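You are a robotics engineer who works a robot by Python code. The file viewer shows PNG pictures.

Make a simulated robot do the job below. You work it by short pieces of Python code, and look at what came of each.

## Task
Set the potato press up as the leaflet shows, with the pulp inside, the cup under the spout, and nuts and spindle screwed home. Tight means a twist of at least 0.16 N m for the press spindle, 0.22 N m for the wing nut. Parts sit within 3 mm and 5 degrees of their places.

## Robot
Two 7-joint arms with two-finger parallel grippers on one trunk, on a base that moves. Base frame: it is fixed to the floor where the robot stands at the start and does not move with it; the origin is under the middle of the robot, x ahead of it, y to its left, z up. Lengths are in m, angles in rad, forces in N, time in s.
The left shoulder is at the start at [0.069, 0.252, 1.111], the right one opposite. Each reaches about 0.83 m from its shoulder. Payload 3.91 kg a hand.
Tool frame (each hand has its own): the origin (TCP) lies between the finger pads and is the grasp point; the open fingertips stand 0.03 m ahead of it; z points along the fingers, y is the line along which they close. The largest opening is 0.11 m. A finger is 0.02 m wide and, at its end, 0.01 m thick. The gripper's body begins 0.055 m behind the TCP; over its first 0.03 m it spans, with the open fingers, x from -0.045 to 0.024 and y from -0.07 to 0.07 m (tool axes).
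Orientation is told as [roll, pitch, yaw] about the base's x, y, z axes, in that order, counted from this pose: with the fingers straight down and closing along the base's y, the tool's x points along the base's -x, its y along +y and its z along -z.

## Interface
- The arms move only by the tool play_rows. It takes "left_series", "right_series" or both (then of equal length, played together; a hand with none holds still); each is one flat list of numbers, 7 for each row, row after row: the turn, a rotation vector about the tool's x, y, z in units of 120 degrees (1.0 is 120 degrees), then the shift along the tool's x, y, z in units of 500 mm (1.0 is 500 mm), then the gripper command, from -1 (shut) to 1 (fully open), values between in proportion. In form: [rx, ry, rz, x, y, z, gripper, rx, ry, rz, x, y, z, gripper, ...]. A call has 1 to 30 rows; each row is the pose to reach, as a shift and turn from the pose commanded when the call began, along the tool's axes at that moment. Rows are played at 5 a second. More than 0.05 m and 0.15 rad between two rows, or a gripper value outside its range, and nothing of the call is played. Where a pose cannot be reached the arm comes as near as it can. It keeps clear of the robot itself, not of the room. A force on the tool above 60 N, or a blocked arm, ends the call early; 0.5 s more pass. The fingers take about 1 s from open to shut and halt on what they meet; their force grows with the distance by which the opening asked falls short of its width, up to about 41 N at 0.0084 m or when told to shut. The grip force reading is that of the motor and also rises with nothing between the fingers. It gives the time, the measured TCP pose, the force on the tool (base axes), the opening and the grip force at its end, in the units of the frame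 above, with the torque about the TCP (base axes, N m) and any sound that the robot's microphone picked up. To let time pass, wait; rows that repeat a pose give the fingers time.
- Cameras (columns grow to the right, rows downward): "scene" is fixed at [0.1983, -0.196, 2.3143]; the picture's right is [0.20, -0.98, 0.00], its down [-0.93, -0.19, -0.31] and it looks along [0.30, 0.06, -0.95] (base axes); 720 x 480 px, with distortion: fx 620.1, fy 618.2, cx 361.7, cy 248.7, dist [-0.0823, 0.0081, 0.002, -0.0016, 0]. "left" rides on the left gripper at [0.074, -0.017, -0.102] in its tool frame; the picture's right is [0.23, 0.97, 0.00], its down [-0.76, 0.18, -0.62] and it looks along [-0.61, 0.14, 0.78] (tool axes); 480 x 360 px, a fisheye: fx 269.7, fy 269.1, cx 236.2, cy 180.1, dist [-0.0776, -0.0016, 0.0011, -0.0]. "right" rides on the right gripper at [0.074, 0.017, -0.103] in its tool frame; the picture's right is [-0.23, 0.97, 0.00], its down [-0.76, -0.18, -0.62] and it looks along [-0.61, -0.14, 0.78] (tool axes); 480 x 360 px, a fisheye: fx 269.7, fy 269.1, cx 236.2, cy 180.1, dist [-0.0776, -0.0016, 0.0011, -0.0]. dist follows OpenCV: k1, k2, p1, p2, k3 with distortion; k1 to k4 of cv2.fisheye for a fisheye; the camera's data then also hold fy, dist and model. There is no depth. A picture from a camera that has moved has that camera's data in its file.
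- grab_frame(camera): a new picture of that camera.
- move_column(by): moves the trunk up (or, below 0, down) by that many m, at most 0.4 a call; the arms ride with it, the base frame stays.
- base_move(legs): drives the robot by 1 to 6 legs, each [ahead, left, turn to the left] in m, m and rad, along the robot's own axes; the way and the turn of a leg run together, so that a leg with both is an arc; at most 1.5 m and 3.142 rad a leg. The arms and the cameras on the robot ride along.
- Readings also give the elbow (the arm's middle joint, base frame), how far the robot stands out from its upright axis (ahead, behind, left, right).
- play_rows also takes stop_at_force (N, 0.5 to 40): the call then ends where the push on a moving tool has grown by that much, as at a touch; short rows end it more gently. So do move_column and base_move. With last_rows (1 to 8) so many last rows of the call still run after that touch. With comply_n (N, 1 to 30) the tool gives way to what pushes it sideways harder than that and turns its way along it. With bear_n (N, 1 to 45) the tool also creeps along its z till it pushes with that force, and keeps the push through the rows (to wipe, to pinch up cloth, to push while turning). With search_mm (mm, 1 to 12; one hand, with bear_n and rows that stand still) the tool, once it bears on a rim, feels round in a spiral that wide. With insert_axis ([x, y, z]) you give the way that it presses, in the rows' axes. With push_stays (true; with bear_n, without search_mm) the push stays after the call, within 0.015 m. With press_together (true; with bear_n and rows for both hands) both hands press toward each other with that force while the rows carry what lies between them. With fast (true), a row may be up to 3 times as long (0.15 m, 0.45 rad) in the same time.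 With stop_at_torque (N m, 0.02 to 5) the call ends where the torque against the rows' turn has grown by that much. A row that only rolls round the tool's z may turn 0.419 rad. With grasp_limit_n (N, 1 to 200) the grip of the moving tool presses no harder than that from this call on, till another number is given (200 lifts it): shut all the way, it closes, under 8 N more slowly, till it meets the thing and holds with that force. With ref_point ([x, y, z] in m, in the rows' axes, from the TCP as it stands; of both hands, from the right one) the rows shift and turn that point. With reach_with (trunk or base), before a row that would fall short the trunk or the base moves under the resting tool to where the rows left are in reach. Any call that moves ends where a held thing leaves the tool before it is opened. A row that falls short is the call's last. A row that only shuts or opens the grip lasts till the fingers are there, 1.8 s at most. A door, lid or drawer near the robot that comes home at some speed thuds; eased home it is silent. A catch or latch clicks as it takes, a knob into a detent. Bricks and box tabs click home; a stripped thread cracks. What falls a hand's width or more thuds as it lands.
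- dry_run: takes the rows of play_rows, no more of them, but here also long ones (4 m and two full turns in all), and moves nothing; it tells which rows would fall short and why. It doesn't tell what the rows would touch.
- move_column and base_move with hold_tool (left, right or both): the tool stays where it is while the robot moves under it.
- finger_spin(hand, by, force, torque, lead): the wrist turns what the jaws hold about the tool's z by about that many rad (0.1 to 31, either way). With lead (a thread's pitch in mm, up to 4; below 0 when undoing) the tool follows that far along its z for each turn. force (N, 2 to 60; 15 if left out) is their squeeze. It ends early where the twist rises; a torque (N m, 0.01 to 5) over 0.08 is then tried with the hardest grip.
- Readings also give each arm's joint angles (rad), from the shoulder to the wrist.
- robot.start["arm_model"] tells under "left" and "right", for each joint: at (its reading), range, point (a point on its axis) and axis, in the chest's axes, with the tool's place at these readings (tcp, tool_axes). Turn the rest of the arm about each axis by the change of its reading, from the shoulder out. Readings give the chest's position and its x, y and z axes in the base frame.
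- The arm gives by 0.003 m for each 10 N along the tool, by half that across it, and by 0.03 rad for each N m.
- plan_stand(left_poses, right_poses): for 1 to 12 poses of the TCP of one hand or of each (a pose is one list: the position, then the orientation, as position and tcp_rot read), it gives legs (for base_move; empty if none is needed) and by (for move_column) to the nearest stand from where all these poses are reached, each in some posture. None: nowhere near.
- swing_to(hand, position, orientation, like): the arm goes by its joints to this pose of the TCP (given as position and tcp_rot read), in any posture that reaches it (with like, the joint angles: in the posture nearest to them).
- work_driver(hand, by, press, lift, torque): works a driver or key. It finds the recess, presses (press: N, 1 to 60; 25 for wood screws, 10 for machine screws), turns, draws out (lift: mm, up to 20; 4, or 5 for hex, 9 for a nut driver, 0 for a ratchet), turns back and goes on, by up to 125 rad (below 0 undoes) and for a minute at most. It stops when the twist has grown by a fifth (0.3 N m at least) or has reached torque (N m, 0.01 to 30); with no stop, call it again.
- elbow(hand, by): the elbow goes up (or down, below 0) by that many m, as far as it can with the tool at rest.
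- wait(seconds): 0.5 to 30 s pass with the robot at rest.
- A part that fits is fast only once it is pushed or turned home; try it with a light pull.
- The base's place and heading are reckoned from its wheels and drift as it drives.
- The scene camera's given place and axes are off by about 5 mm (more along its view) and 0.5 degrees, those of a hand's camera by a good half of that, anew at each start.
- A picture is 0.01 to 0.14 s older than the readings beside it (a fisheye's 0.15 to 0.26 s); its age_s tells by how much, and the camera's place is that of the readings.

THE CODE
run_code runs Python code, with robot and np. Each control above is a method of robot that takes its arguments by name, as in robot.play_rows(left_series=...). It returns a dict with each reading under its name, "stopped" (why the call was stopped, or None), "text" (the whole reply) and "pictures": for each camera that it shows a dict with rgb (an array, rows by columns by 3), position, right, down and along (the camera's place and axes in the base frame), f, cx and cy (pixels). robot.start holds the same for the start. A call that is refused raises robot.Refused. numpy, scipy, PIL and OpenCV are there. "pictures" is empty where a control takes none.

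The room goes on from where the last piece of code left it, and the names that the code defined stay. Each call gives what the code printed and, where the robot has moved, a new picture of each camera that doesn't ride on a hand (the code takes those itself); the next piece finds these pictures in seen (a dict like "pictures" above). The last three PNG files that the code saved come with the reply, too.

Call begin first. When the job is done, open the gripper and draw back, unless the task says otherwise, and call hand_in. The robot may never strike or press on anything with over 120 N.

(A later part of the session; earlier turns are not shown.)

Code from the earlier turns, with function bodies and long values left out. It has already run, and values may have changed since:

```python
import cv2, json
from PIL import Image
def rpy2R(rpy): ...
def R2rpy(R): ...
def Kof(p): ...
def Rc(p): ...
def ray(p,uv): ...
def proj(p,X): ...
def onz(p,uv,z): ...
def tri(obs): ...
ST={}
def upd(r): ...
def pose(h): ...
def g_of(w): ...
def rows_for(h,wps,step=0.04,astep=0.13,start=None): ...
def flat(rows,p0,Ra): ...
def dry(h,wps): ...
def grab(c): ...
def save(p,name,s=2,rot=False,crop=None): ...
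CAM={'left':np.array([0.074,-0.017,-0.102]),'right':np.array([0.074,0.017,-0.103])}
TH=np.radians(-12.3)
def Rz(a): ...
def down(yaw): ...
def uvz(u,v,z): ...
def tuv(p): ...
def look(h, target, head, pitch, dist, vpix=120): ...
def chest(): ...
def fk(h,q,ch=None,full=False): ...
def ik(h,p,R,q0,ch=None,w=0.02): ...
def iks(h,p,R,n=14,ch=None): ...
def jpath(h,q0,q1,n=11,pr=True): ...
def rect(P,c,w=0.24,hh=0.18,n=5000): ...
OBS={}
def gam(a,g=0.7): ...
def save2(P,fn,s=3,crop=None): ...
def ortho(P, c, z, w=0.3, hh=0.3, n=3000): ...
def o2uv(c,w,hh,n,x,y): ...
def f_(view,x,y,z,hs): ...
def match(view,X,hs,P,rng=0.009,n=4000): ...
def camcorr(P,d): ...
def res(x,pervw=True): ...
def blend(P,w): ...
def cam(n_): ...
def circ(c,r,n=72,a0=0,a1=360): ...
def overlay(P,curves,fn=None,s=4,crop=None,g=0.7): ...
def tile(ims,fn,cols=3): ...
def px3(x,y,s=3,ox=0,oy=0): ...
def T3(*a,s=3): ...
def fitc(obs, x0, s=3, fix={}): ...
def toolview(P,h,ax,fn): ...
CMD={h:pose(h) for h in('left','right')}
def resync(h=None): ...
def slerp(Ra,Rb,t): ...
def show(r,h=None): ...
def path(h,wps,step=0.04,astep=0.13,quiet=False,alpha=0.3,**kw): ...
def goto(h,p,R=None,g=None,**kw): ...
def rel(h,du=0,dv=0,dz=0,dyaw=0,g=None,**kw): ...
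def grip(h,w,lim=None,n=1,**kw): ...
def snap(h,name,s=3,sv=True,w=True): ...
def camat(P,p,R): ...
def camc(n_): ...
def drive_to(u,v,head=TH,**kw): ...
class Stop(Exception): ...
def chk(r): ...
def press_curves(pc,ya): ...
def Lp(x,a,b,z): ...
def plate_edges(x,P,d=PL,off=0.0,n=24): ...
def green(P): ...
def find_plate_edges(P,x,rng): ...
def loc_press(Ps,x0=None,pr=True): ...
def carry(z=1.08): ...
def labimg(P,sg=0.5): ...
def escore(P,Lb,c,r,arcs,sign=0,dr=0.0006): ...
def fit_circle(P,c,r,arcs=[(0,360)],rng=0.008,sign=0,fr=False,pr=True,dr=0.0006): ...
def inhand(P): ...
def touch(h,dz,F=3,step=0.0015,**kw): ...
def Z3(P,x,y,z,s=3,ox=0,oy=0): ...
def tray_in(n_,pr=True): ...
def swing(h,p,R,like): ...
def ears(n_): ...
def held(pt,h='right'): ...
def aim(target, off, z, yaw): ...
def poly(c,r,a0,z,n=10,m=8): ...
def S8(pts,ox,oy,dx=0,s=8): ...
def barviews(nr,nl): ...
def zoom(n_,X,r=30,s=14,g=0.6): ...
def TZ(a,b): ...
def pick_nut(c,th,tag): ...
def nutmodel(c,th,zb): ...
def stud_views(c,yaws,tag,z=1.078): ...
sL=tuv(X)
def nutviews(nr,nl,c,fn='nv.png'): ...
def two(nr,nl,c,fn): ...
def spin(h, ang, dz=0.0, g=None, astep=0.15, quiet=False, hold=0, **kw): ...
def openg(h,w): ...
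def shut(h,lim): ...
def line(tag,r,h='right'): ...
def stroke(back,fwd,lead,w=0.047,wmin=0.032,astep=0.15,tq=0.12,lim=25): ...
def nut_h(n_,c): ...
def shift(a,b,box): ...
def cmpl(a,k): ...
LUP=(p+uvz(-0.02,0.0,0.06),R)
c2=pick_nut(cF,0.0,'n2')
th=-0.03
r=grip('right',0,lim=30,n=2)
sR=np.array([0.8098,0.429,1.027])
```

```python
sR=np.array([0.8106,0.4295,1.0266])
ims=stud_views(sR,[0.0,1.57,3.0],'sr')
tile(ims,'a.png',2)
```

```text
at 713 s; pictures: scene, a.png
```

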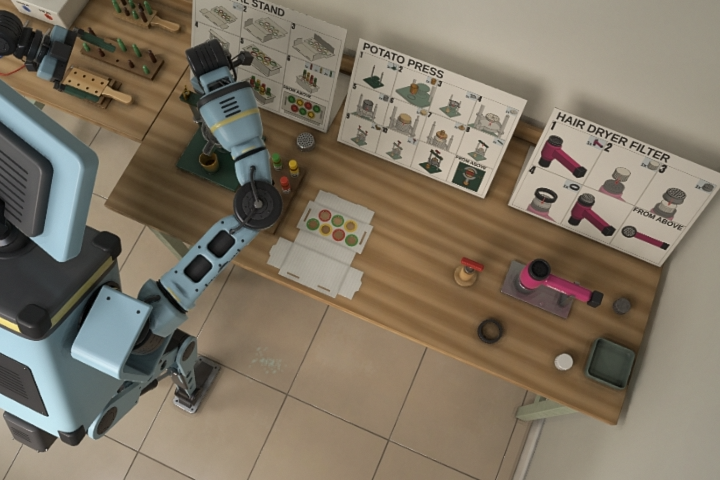

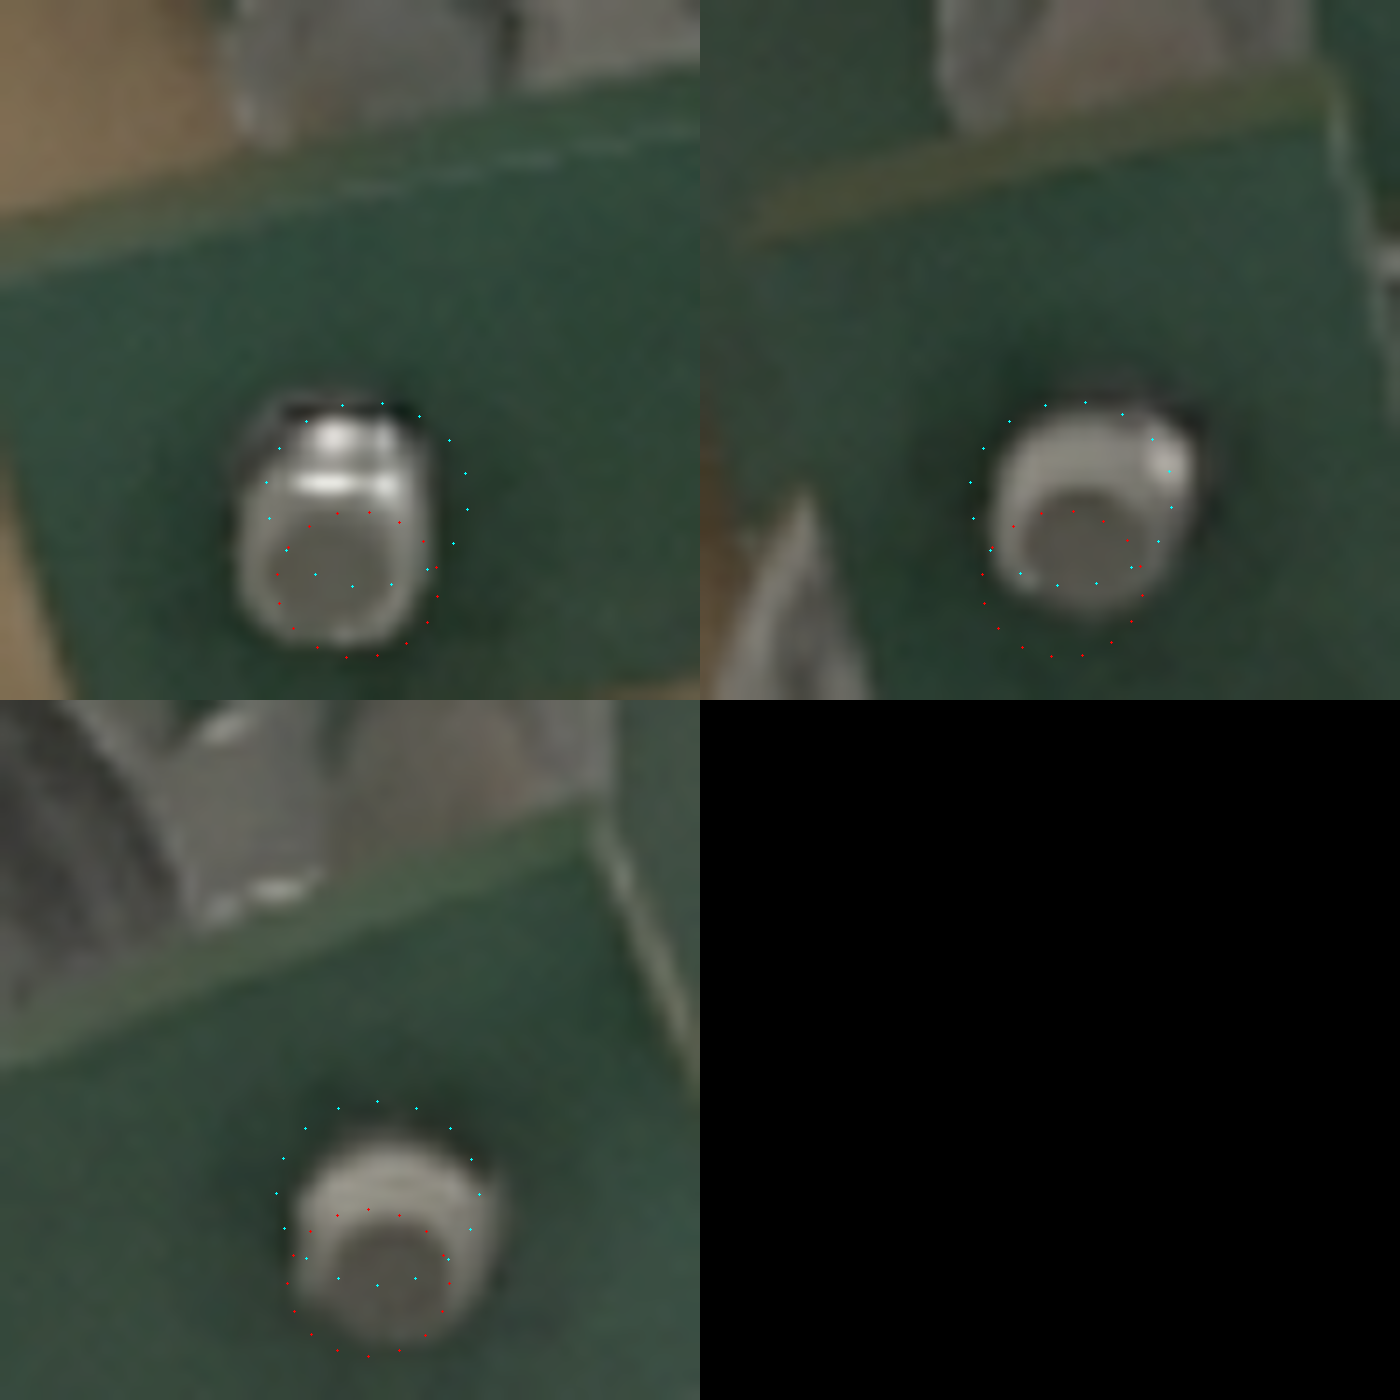

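```python
obs=[(camc('sr0'),px3(332,570,14,200,52)),(camc('sr1'),px3(1087-700,547,14,200,52)),(camc('sr2'),px3(391,1277-700,14,200,52))]
X,e=tri(obs);print(tuv(X),e)
for P_,q in obs: print(tuv(onz(P_,q,1.0266)))
sR=tuv(X)
p,R=look('left',uvz(sR[0],sR[1],1.03),TH-1.0,np.radians(10),0.33,110)
print(tuv(p), tuv(p+R@CAM['left']), [tuv(p+R@np.array([0,s*0.06,0.03])) for s in (1,-1)])
print(dry('left',[(p,R)])['text'])
```

```text
[0.8098 0.4286 1.0266] [[0.1, -0.5], [-0.8, 0.3], [0.4, 0.3]]
[0.8101 0.4284 1.0266]
[0.8093 0.4285 1.0266]
[0.81   0.4287 1.0266]
[0.7022 0.595  1.0934] [0.6342 0.702  1.0873] [array([0.7689, 0.5991, 1.0882]), array([0.6624, 0.5487, 1.0654])]
every row is in reach
every row is in reach
at 713 s; pictures: scene
```

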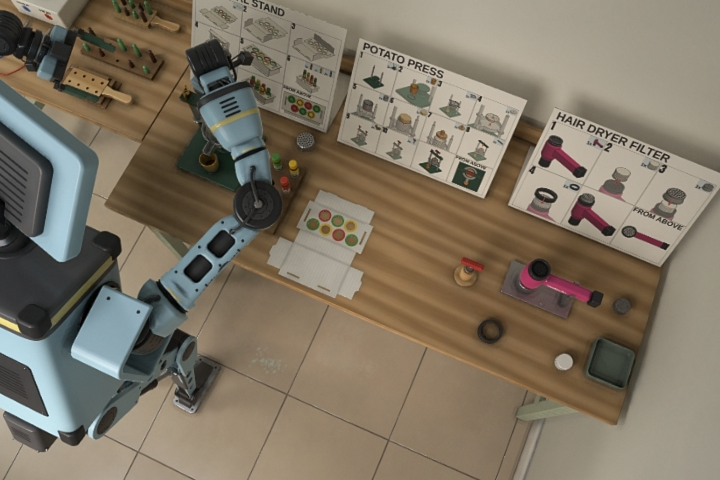

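```python
chk(goto('left',p,R,step=0.02,quiet=True))
ya=3.0
chk(goto('right',aim(sR,(0.0002,0.0002),1.078,ya),down(TH+ya),step=0.01,quiet=True))
chk(goto('right',aim(sR,(0.0002,0.0002),1.066,ya),down(TH+ya),step=0.004))
snap('right','q1',sv=False);snap('left','q1l',sv=False)
two('q1','q1l',sR,'a.png')
overlay(inhand('q1'),[circ((0.0002,0.0002,1.0266-1.066),0.0028,16),circ((0.0002,0.0002,1.0165-1.066),0.0042,16)],'b.png',s=12,crop=(205,105,265,165))
```

```text
right uvz [0.8096 0.4283 1.0675] rp [-0.005  0.002] yaw-TH 2.999 F [ 0.3 -0.3  0. ] T [-0.01  0.03 -0.03] op 0.0351 gf 24.4 q [2.142, 0.417, -1.339, 1.19, 1.553, -1.854, -2.192]
  t 716.5 stopped None ["right joints allow a turn about the tool's z of: [5.236, -0.698]"]
at 718 s; pictures: scene, a.png, b.png
```

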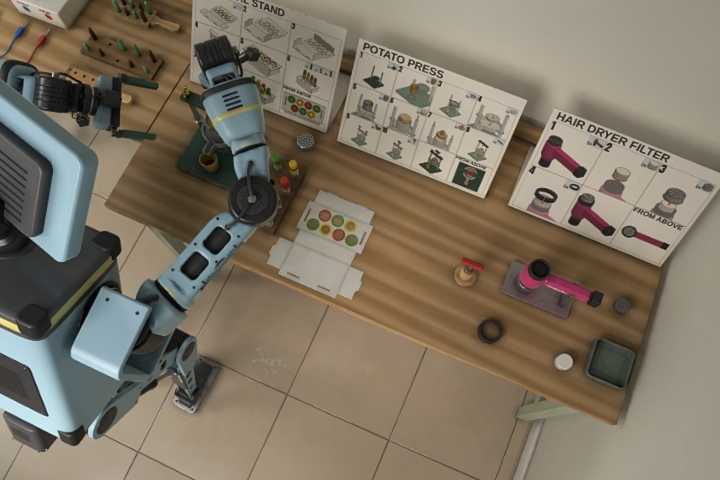

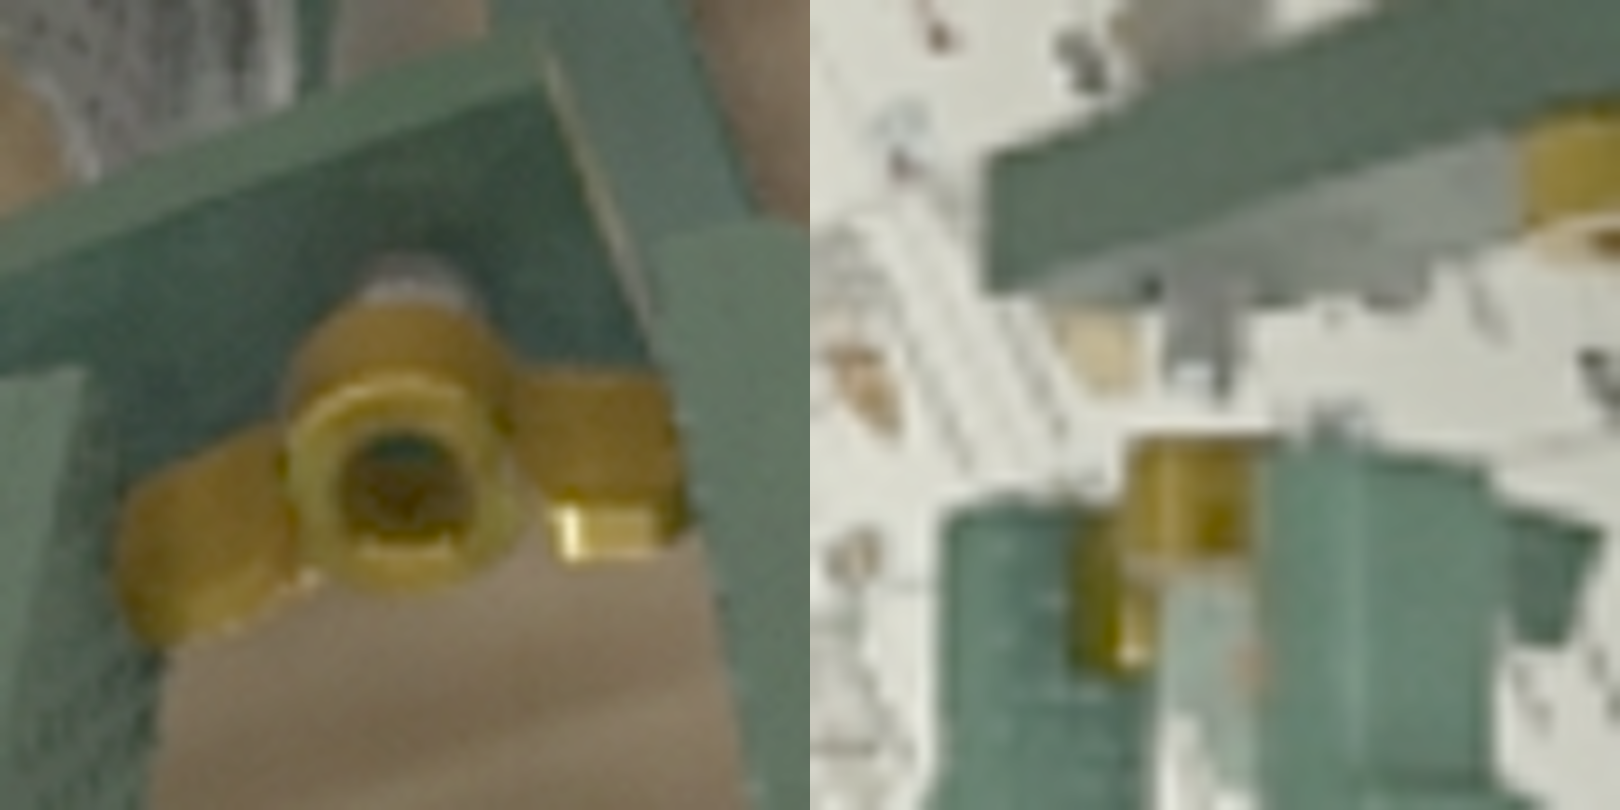

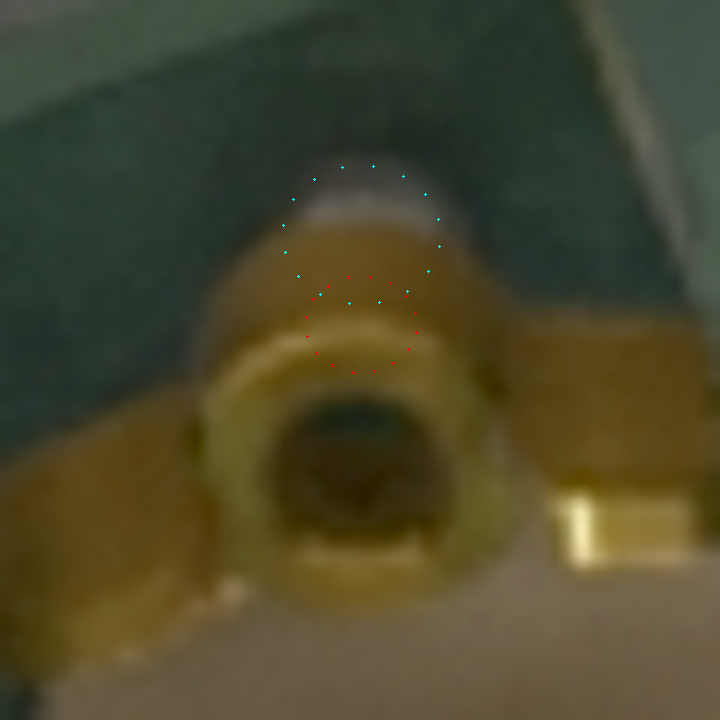

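```python
r=touch('right',-0.012,F=2.5,step=0.0006)
r=upd(robot.wait(seconds=0.5));line('w',r)
snap('right','q2',sv=False);snap('left','q2l',sv=False)
two('q2','q2l',sR,'a.png')
```

```text
right uvz [0.8087 0.4288 1.0577] rp [ 0.    -0.002] yaw-TH 2.999 F [-0.2  0.5 -0.9] T [-0.    0.05  0.  ] op 0.0351 gf 24.8 q [2.147, 0.428, -1.403, 1.201, 1.588, -1.805, -2.19]
  t 720.9 stopped stopped in row 14 (right hand): the force on the tool changed by as much as was asked; the commanded pose now lies on the row's line, as far along as the tool got ["right joints allow a turn about the tool's z of: [5.061, -0.698]", "stopped in row 14 (right hand): the force on the tool changed by as much as was asked; the commanded pose now lies on the row's line, as far along as the tool got"]
w z 1.0577 yaw 3.00 F [-0.1  0.4 -0.3] Tz -0.01 op 0.0351 gf 24.1 q6,7 [-1.805, -2.19] []
at 722 s; pictures: scene, a.png
```

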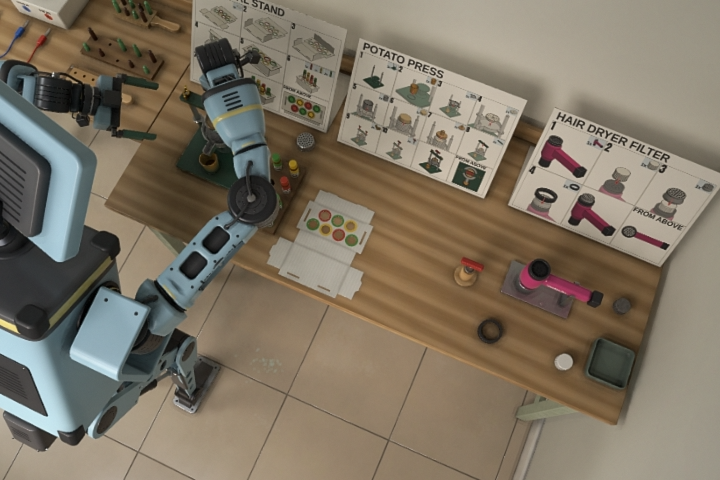

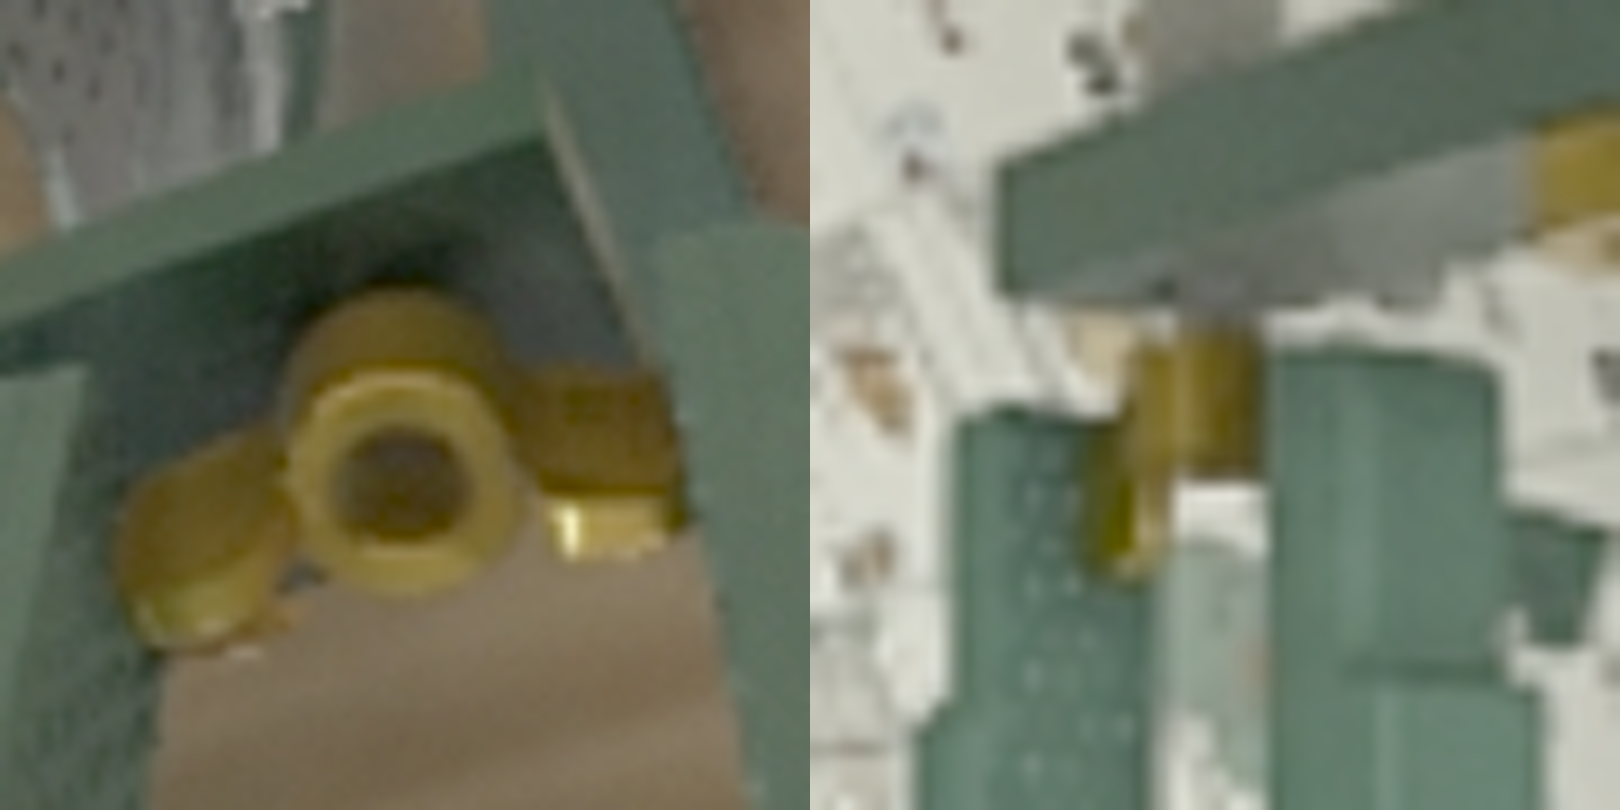

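```python
r=spin('right',0,0.0015,hold=2,quiet=True);line('pre',r)
for i in range(3):
    r=spin('right',1.55,0.0013*1.55/6.283,astep=0.12,hold=2,stop_at_torque=0.1,quiet=True);line('turn',r);print('   mean',r.get('right_mean force'))
    if r['stopped']: break
snap('right','q3',sv=False);snap('left','q3l',sv=False)
two('q3','q3l',sR,'a.png')
```

```text
pre z 1.0577 yaw 3.00 F [-0.3 -0.2  2.2] Tz 0.02 op 0.0351 gf 24.8 q6,7 [-1.805, -2.19] []
turn z 1.0574 yaw 1.45 F [-2.5 -1.3  2.9] Tz 0.04 op 0.0351 gf 24.1 q6,7 [-1.806, -0.642] []
   mean [-2.1, -0.65, 3.04]
turn z 1.0563 yaw -0.10 F [ 1.1 -0.8  4.5] Tz 0.06 op 0.0351 gf 24.7 q6,7 [-1.796, 0.906] []
   mean [0.79, 0.06, 3.25]
turn z 1.0560 yaw -1.65 F [-0.1 -0.6  1.3] Tz 0.02 op 0.0351 gf 24.2 q6,7 [-1.805, 2.459] []
   mean [0.02, -0.22, 1.66]
at 733 s; pictures: scene, a.png
```

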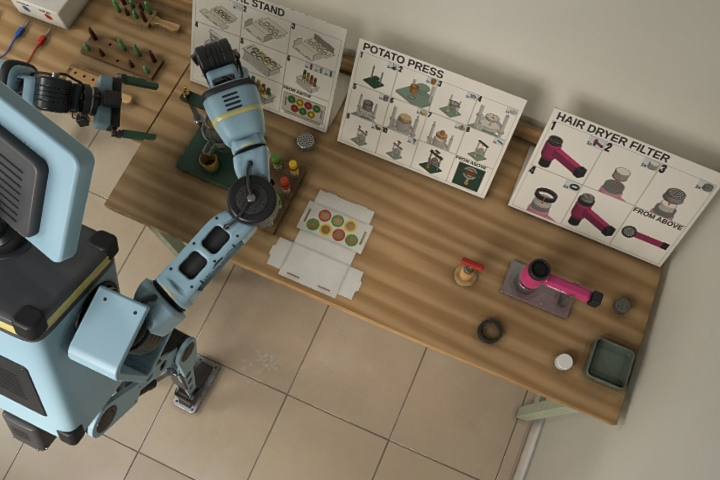

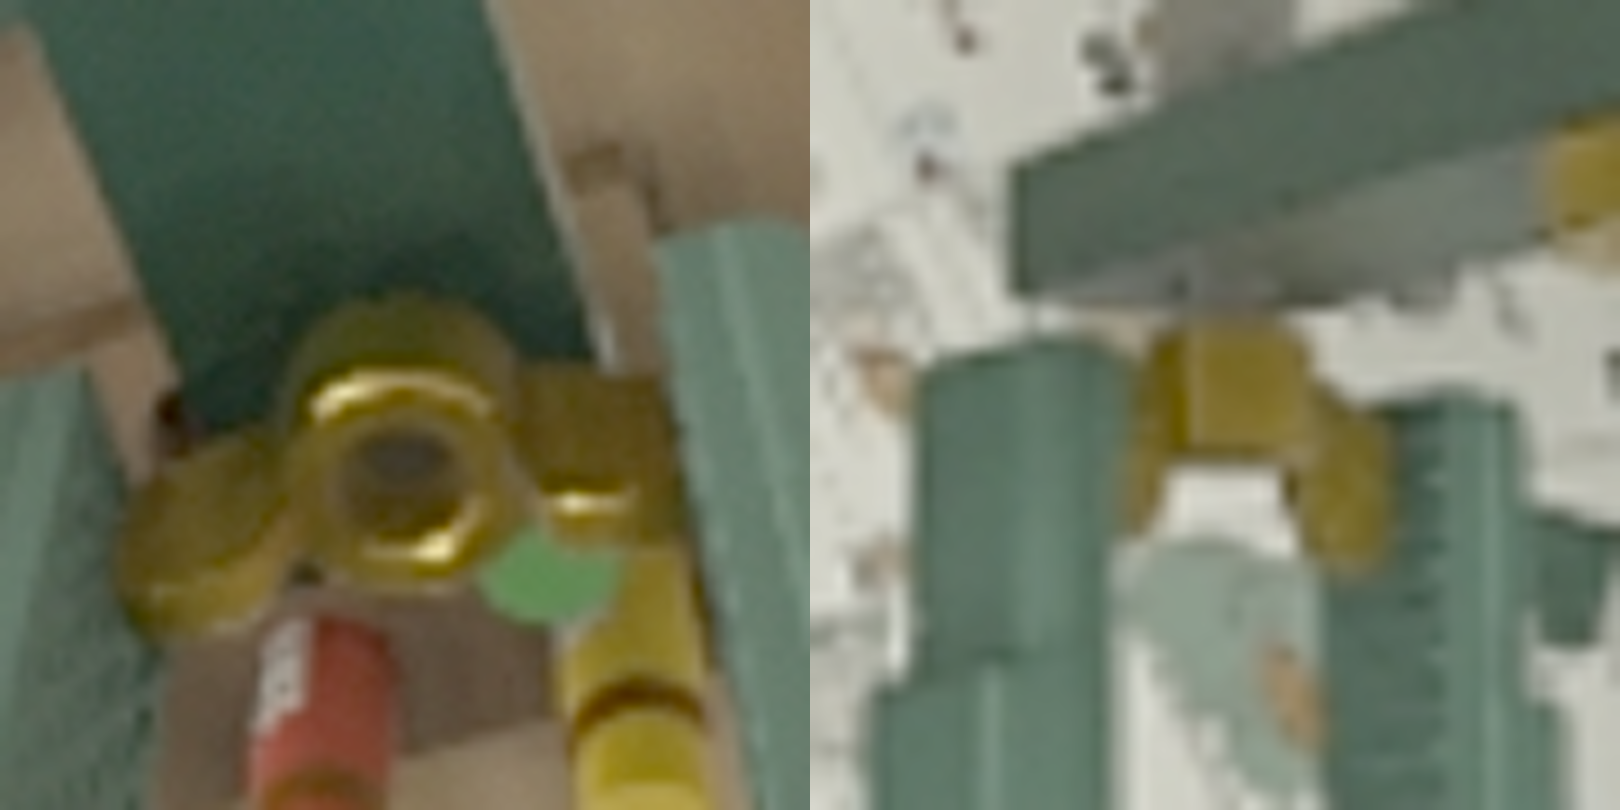

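```python
r=spin('right',0,-0.0012,hold=2,quiet=True);line('pull',r);print(r.get('right_mean force'))
r=spin('right',0,-0.0010,hold=2,quiet=True);line('pull',r);print(r.get('right_mean force'))
r=spin('right',0,0.0017,hold=2,quiet=True);line('back',r);print(r.get('right_mean force'))
```

```text
pull z 1.0560 yaw -1.65 F [-0.6 -0.1 -3.3] Tz -0.07 op 0.0351 gf 24.5 q6,7 [-1.805, 2.457] []
[-0.4, 0.48, -1.4]
pull z 1.0560 yaw -1.65 F [-0.9  0.9 -3.3] Tz -0.03 op 0.0351 gf 24.7 q6,7 [-1.805, 2.457] []
[-0.75, 0.42, -2.75]
back z 1.0560 yaw -1.65 F [ 0.6 -2.3 -0.5] Tz -0.03 op 0.0351 gf 25.0 q6,7 [-1.805, 2.459] []
[0.46, -2.03, -0.3]
at 736 s; pictures: scene
```

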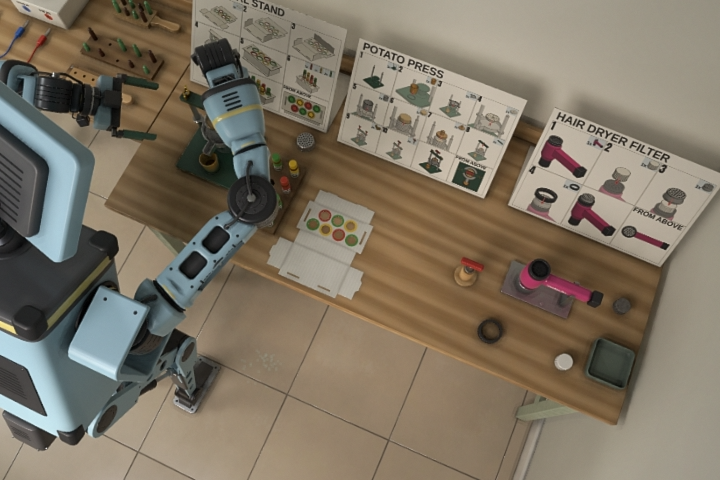

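```python
snap('left','q4l',sv=False)
for i in range(9):
    r=stroke(np.pi,np.pi,0.0013,astep=0.115,tq=0.10)
    if r['stopped']: break
snap('right','q5',sv=False);snap('left','q5l',sv=False)
two('q5','q5l',sR,'a.png')
```

```text
stroke z 1.0546 yaw -1.65 F [ 1.  -2.7  1. ] Tz 0.01 op 0.035 gf 22.1 q6,7 [-1.803, 2.459] []
stroke z 1.0551 yaw -1.66 F [-1.  -3.9 -1.4] Tz 0.02 op 0.0352 gf 24.1 q6,7 [-1.806, 2.464] []
stroke z 1.0540 yaw -1.65 F [ 1.6 -2.2 -0.3] Tz 0.01 op 0.0348 gf 24.5 q6,7 [-1.815, 2.463] []
stroke z 1.0542 yaw -1.65 F [-0.8 -0.2 -0.4] Tz 0.03 op 0.0351 gf 22.1 q6,7 [-1.81, 2.459] []
stroke z 1.0531 yaw -1.65 F [-0.4 -0.4 -0.2] Tz 0.05 op 0.0351 gf 21.8 q6,7 [-1.808, 2.459] []
stroke z 1.0527 yaw -1.65 F [1.6 0.  3.1] Tz -0.03 op 0.0349 gf 23.9 q6,7 [-1.791, 2.461] []
right uvz [0.8106 0.4292 1.0524] rp [-0.002 -0.004] yaw-TH -0.066 F [-0.   0.2  0.7] T [ 0.03 -0.04 -0.13] op 0.035 gf 23.4 q [2.096, 0.426, -1.375, 1.204, 1.548, -1.803, 0.871]
  t 802.9 stopped stopped in row 15 (right hand): the torque grew by the amount asked; the commanded pose is now the measured one ["right joints allow a turn about the tool's z of: [2.094, -3.84]", 'stopped in row 15 (right hand): the torque grew by the amount asked; the commanded pose is now the measured one']
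stroke z 1.0524 yaw -0.07 F [-0.   0.2  0.7] Tz -0.13 op 0.035 gf 23.4 q6,7 [-1.803, 0.871] []
at 804 s; pictures: scene, a.png
```

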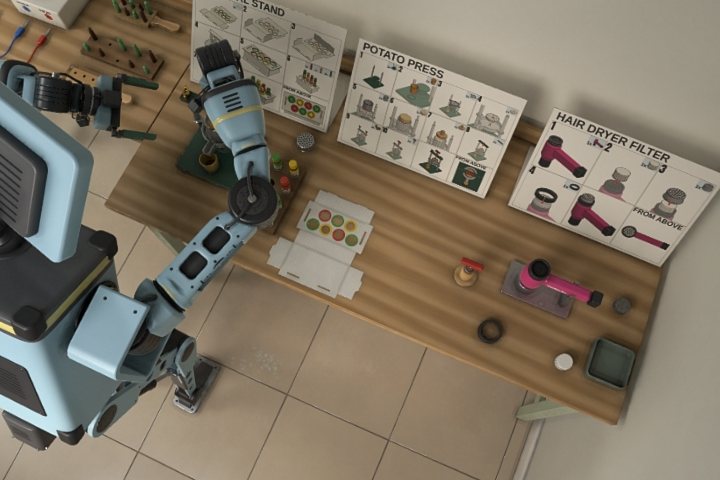

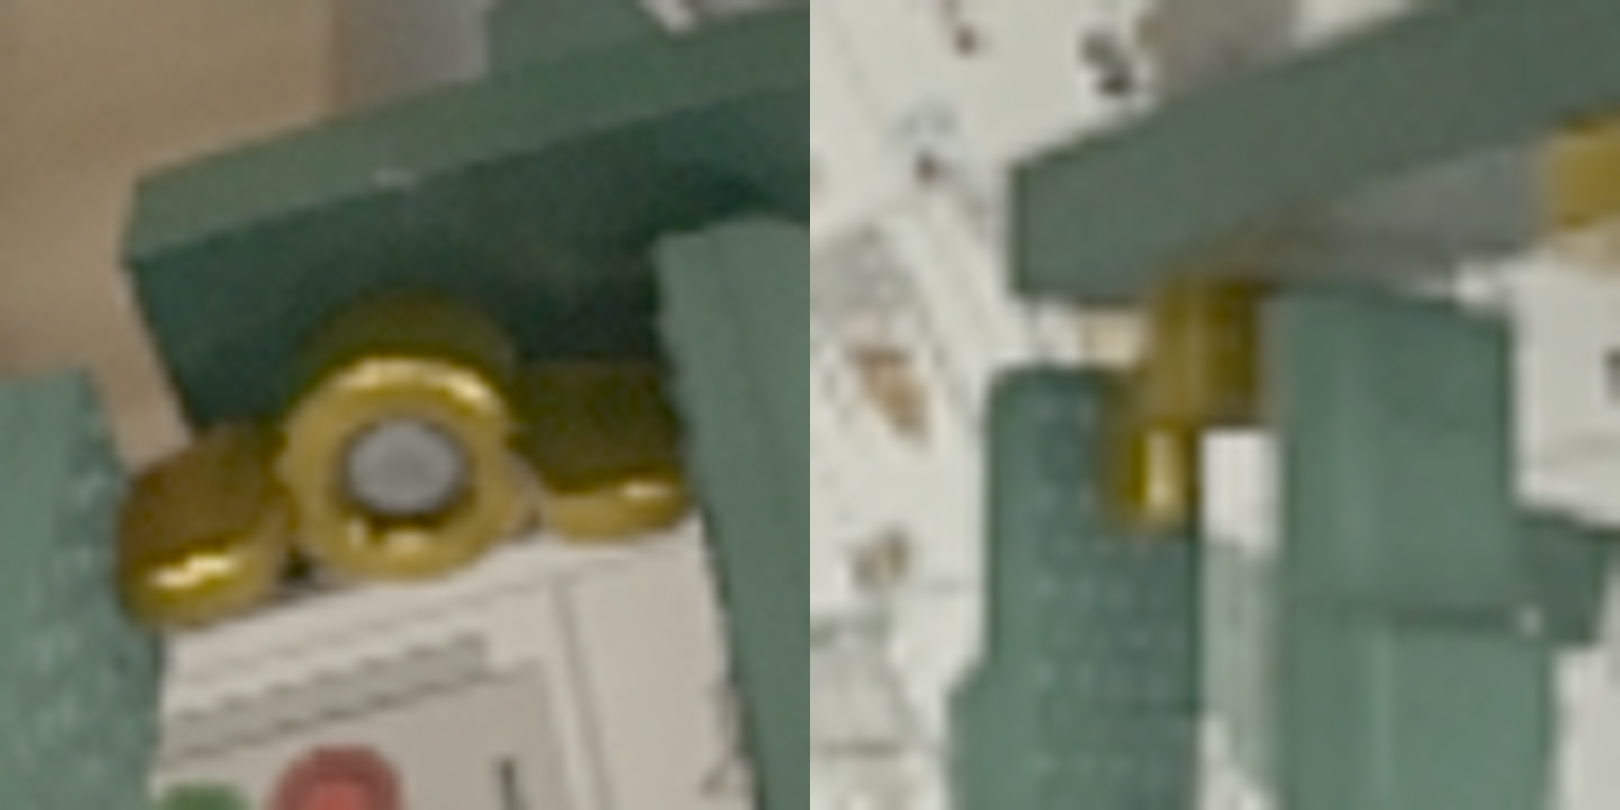

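```python
def tz(n=3):
    return float(np.mean([upd(robot.wait(seconds=0.5))['right_torque'][2] for _ in range(n)]))
def probe(T,ang=0.6,astep=0.02,lead=0.0013):
    b=tz(2)
    r=spin('right',ang,lead*ang/6.283,astep=astep,stop_at_torque=max(0.05,T-b),quiet=True)
    print('T',T,'base %.2f'%b,'stopped' if r['stopped'] else 'ran');line('   ',r);return r
openg('right',0.047);r=shut('right',40)
for T in (0.16,0.22,0.28):
    for k in range(2):
        if ST['right_joint angles'][6]>2.25: break
        r=probe(T)
        if r['stopped']: break
```

```text
right uvz [0.8105 0.429  1.0524] rp [ 0.    -0.004] yaw-TH -0.409 F [ 0.8  0.1 -0.6] T [-0.03 -0.03 -0.04] op 0.0347 gf 41.0 q [2.087, 0.424, -1.358, 1.204, 1.534, -1.813, 1.215]
  t 813.1 stopped stopped in row 19 (right hand): the torque grew by the amount asked; the commanded pose is now the measured one ["right joints allow a turn about the tool's z of: [1.745, -4.189]", 'stopped in row 19 (right hand): the torque grew by the amount asked; the commanded pose is now the measured one']
T 0.16 base 0.02 stopped
    z 1.0524 yaw -0.41 F [ 0.8  0.1 -0.6] Tz -0.04 op 0.0347 gf 41.0 q6,7 [-1.813, 1.215] []
T 0.22 base -0.06 ran
    z 1.0523 yaw -1.00 F [-3.4 -1.3 -0.4] Tz 0.27 op 0.0347 gf 40.9 q6,7 [-1.833, 1.799] []
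right uvz [0.8103 0.4288 1.0523] rp [-0.002 -0.002] yaw-TH -1.011 F [-0.8 -0.1 -0.1] T [-0.01 -0.04 -0.06] op 0.0347 gf 41.0 q [2.103, 0.426, -1.363, 1.204, 1.545, -1.817, 1.819]
  t 826.2 stopped stopped in row 2 (right hand): the torque grew by the amount asked; the commanded pose is now the measured one ["right joints allow a turn about the tool's z of: [1.222, -4.712]", 'stopped in row 2 (right hand): the torque grew by the amount asked; the commanded pose is now the measured one']
T 0.22 base 0.12 stopped
    z 1.0523 yaw -1.01 F [-0.8 -0.1 -0.1] Tz -0.06 op 0.0347 gf 41.0 q6,7 [-1.817, 1.819] []
right uvz [0.8097 0.4285 1.0527] rp [ 0.    -0.003] yaw-TH -1.358 F [-0.8 -0.8  0.6] T [-0.03  0.   -0.11] op 0.0347 gf 41.2 q [2.093, 0.424, -1.344, 1.204, 1.529, -1.827, 2.166]
  t 833.5 stopped stopped in row 19 (right hand): the torque grew by the amount asked; the commanded pose is now the measured one ["right joints allow a turn about the tool's z of: [0.873, -5.061]", 'stopped in row 19 (right hand): the torque grew by the amount asked; the commanded pose is now the measured one']
T 0.28 base -0.06 stopped
    z 1.0527 yaw -1.36 F [-0.8 -0.8  0.6] Tz -0.11 op 0.0347 gf 41.2 q6,7 [-1.827, 2.166] []
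at 833 s; pictures: scene
```

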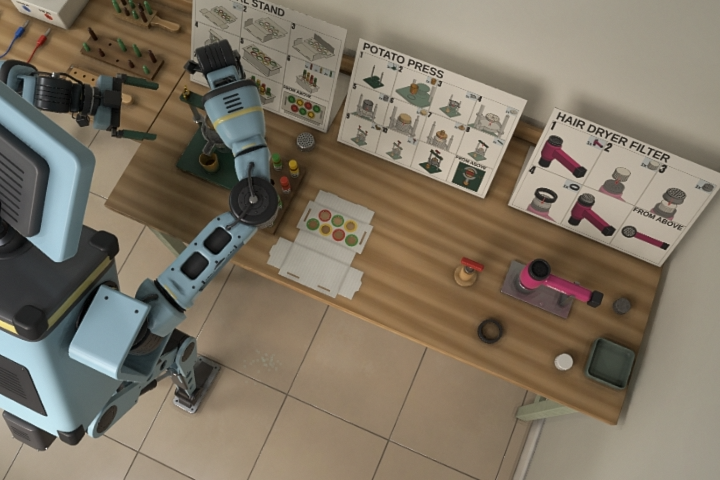

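```python
r=spin('right',0.15,0.00003,astep=0.02,stop_at_torque=0.5,quiet=True);line('last',r)
print([l for l in r['text'].split('\n') if 'sound' in l.lower() or 'crack' in l.lower()])
openg('right',0.052)
chk(rel('right',dz=0.05,step=0.012,quiet=True))
chk(goto('right',uvz(0.80,0.46,1.13),down(TH+0.0),step=0.02))
snap('right','q6',s=3);snap('left','q6l',sv=False)
m_=np.round(proj(cam('q6l'),uvz(0.81,0.497,1.02))).astype(int)
Image.fromarray(cv2.resize(gam(OBS['q6l']['rgb'],0.6)[max(0,m_[1]-70):m_[1]+40,m_[0]-80:m_[0]+90],None,fx=8,fy=8,interpolation=cv2.INTER_CUBIC)[::-1,::-1]).save('a.png')
```

```text
last z 1.0527 yaw -1.48 F [-4.4 -0.4 -0.6] Tz 0.33 op 0.0347 gf 41.3 q6,7 [-1.833, 2.29] []
[]
right uvz [0.7998 0.4594 1.1297] rp [-0.004 -0.001] yaw-TH 0.016 F [-0.2 -0.4 -0.4] T [ 0.01 -0.04  0.04] op 0.0516 gf 0.2 q [2.239, 0.323, -1.34, 1.101, 1.613, -1.923, 0.819]
  t 842.1 stopped None ["right joints allow a turn about the tool's z of: [2.094, -3.665]"]
at 843 s; pictures: scene, q6.png, a.png
```

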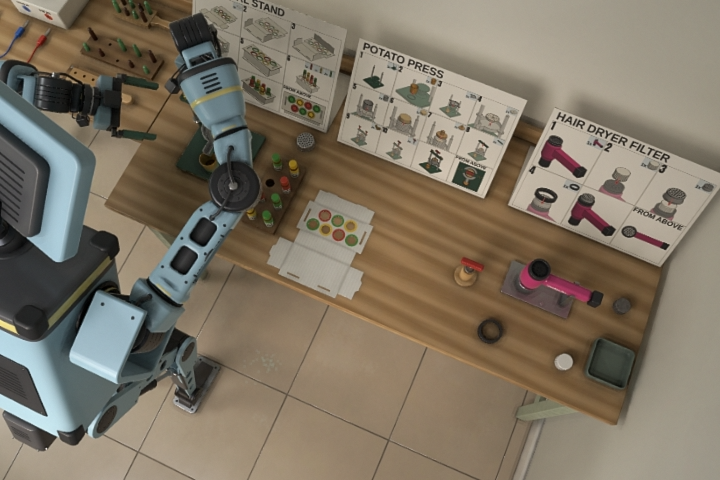

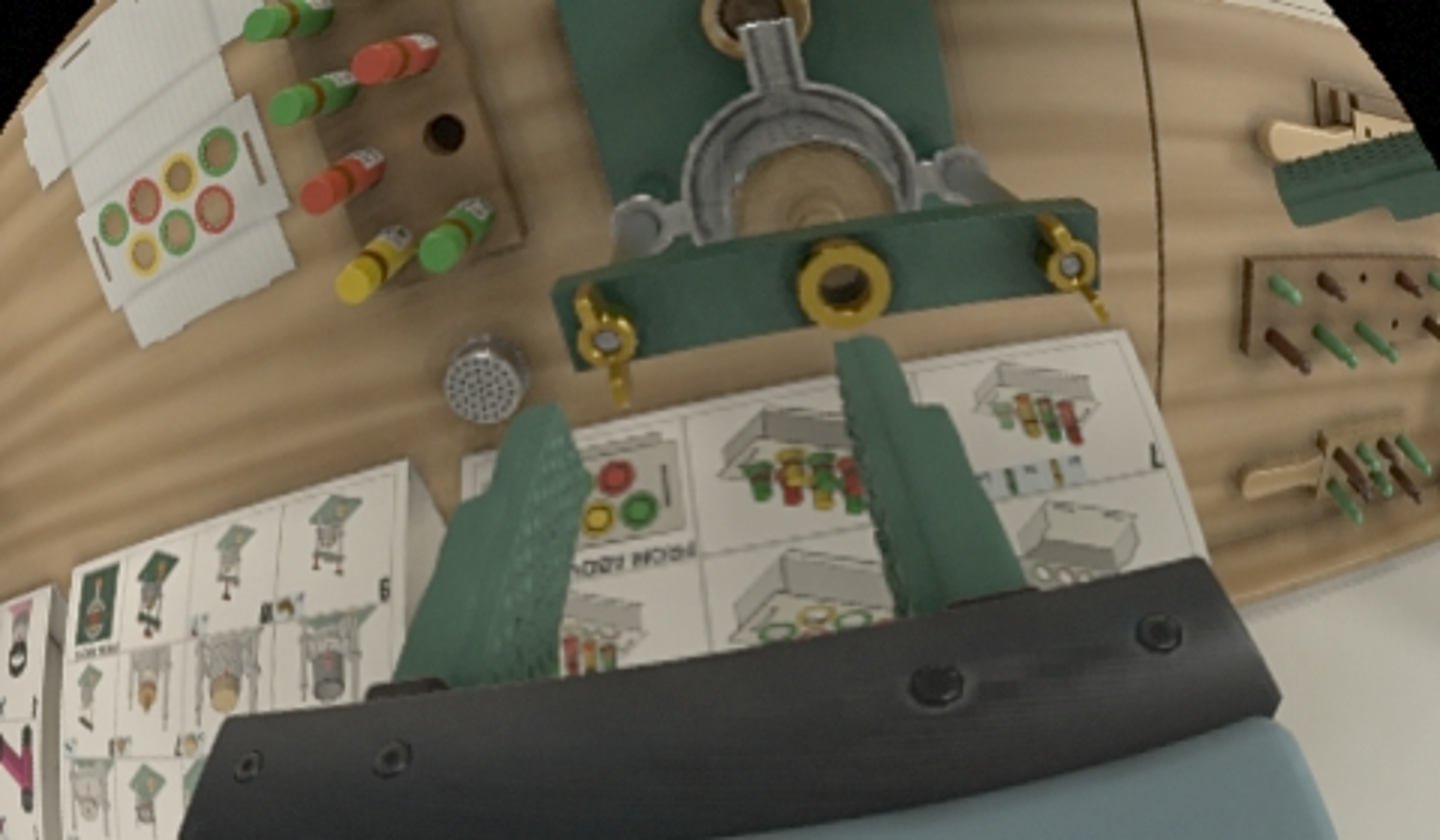

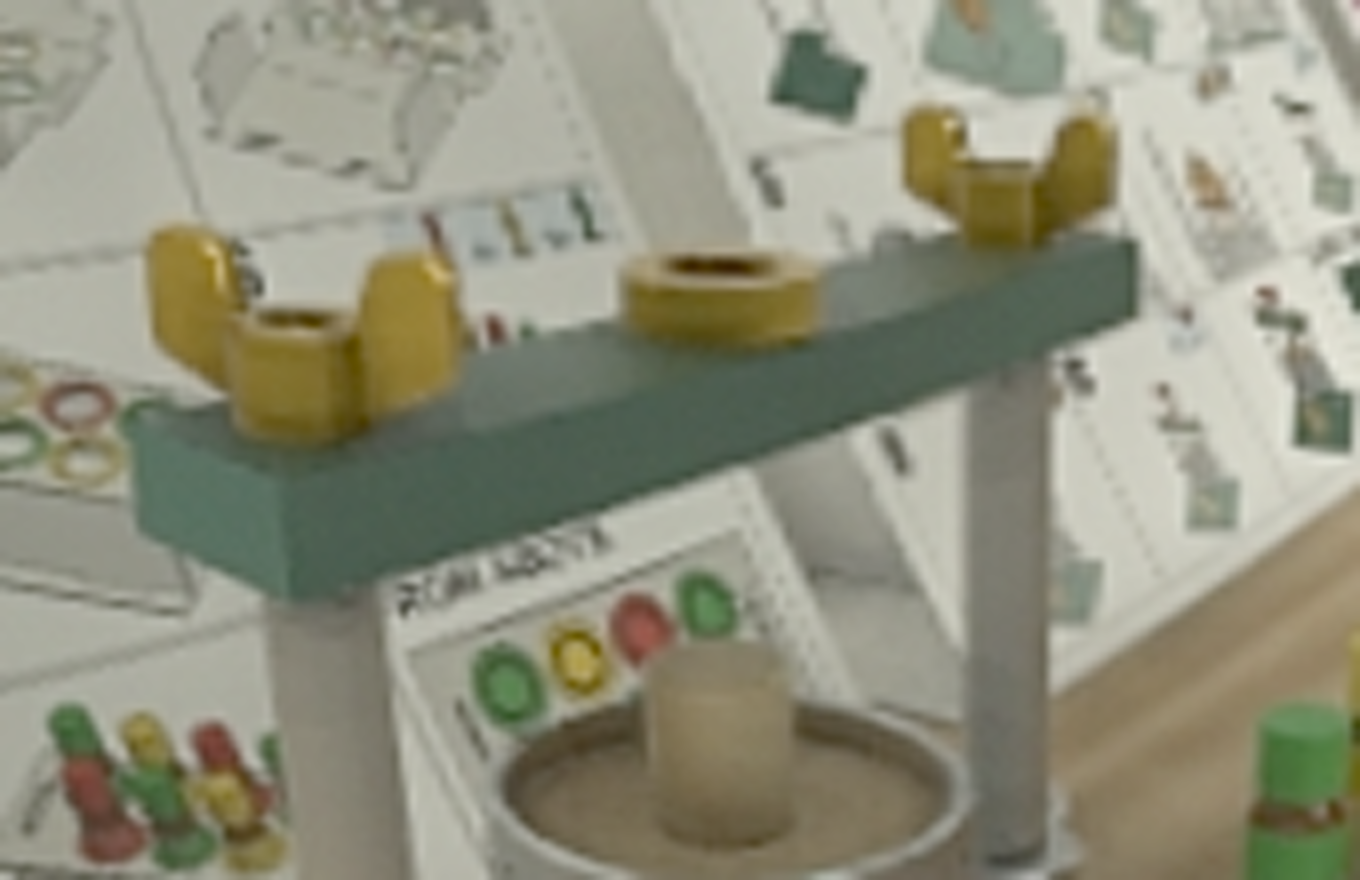

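```python
LR=(CMD['left'][0].copy(),CMD['left'][1].copy())
chk(goto('left',LUP[0]+uvz(-0.016,-0.008,0.0),LUP[1],step=0.02,quiet=True))
chk(goto('right',carry(1.10),down(TH+0.0),step=0.03,quiet=True))
chk(drive_to(0.18,0.08))
cS=np.array([0.732,-0.230])
chk(goto('right',uvz(0.72,-0.23,1.03),down(TH+0.0),g=g_of(0.08),step=0.03))
snap('right','s0',s=3)
```

```text
left uvz [0.7082 0.1918 1.1606] rp [ 0.288 -0.881] yaw-TH -1.639 F [-0.2 -0.  -0.5] T [-0.05 -0.01  0.  ] op 0.1099 gf 0.1 q [2.138, 0.853, -1.332, 1.808, 2.002, -0.991, -0.562]
right uvz [ 0.5757 -0.1185  1.1014] rp [0.    0.004] yaw-TH -0.018 F [0.4 0.5 0.6] T [ 0.03 -0.03  0.02] op 0.0516 gf 0.0 q [2.307, 0.845, -1.429, 2.115, 1.927, -1.77, 1.342]
  t 852.9 stopped None []
base [0.1803 0.0762 0.    ] 0.0036754979953025624 [0.599, 0.287, 0.558, 0.548] [0.2357, 0.0285, 1.157]
right uvz [ 0.7221 -0.2308  1.0287] rp [0.001 0.   ] yaw-TH -0.000 F [-1.5 -0.6  0.4] T [ 0.02 -0.01  0.01] op 0.0796 gf 0.0 q [2.11, 0.883, -1.508, 1.607, 1.637, -1.705, 0.733]
  t 855.4 stopped None ["right joints allow a turn about the tool's z of: [2.269, -3.665]"]
at 856 s; pictures: scene, s0.png
```

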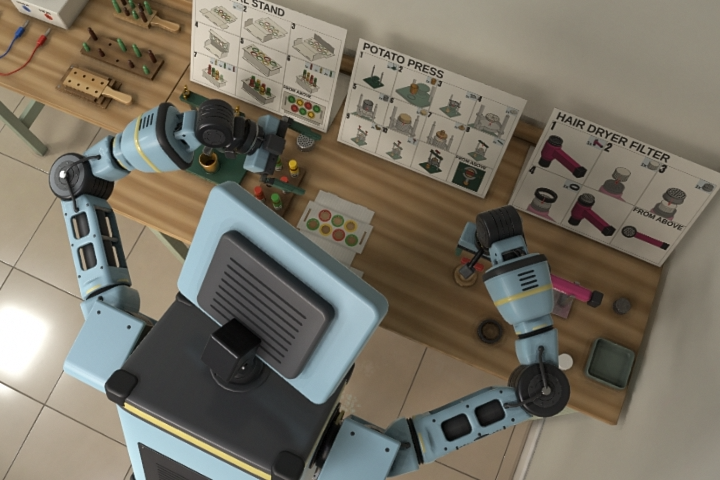

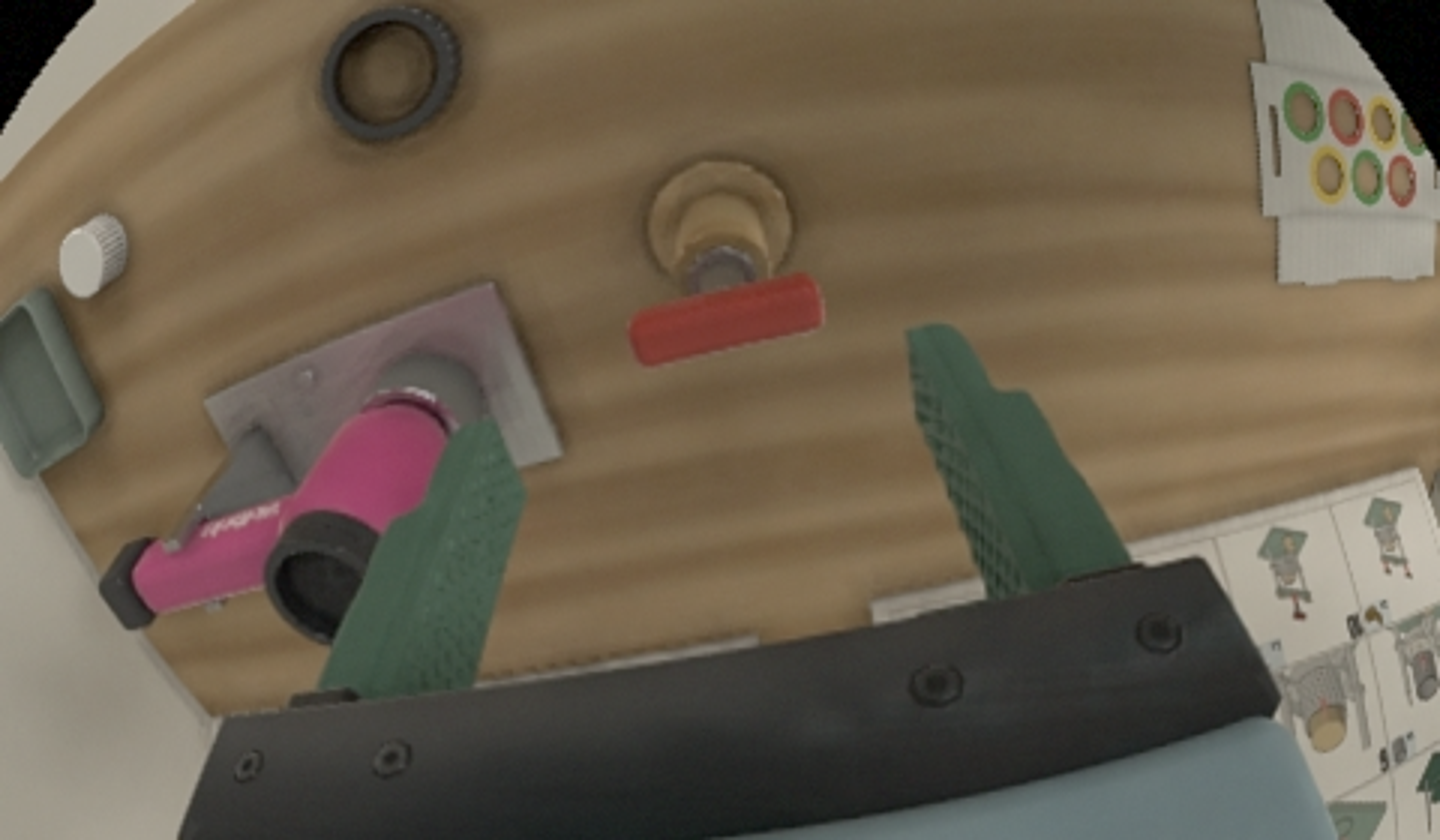

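```python
p,R=look('right',uvz(0.732,-0.228,0.89),TH,np.radians(22),0.22,110)
print(tuv(p), tuv(p+R@CAM['right']), [tuv(p+R@np.array([0,s*0.05,0.03])) for s in (1,-1)])
d=dry('right',[(p+uvz(0,0,0.06),R),(p,R)])
```

```text
[ 0.6532 -0.2287  0.9526] [ 0.528  -0.228   0.9724] [array([ 0.666 , -0.18  ,  0.9232]), array([ 0.6823, -0.2774,  0.9391])]
every row is in reach
at 856 s; pictures: scene
```

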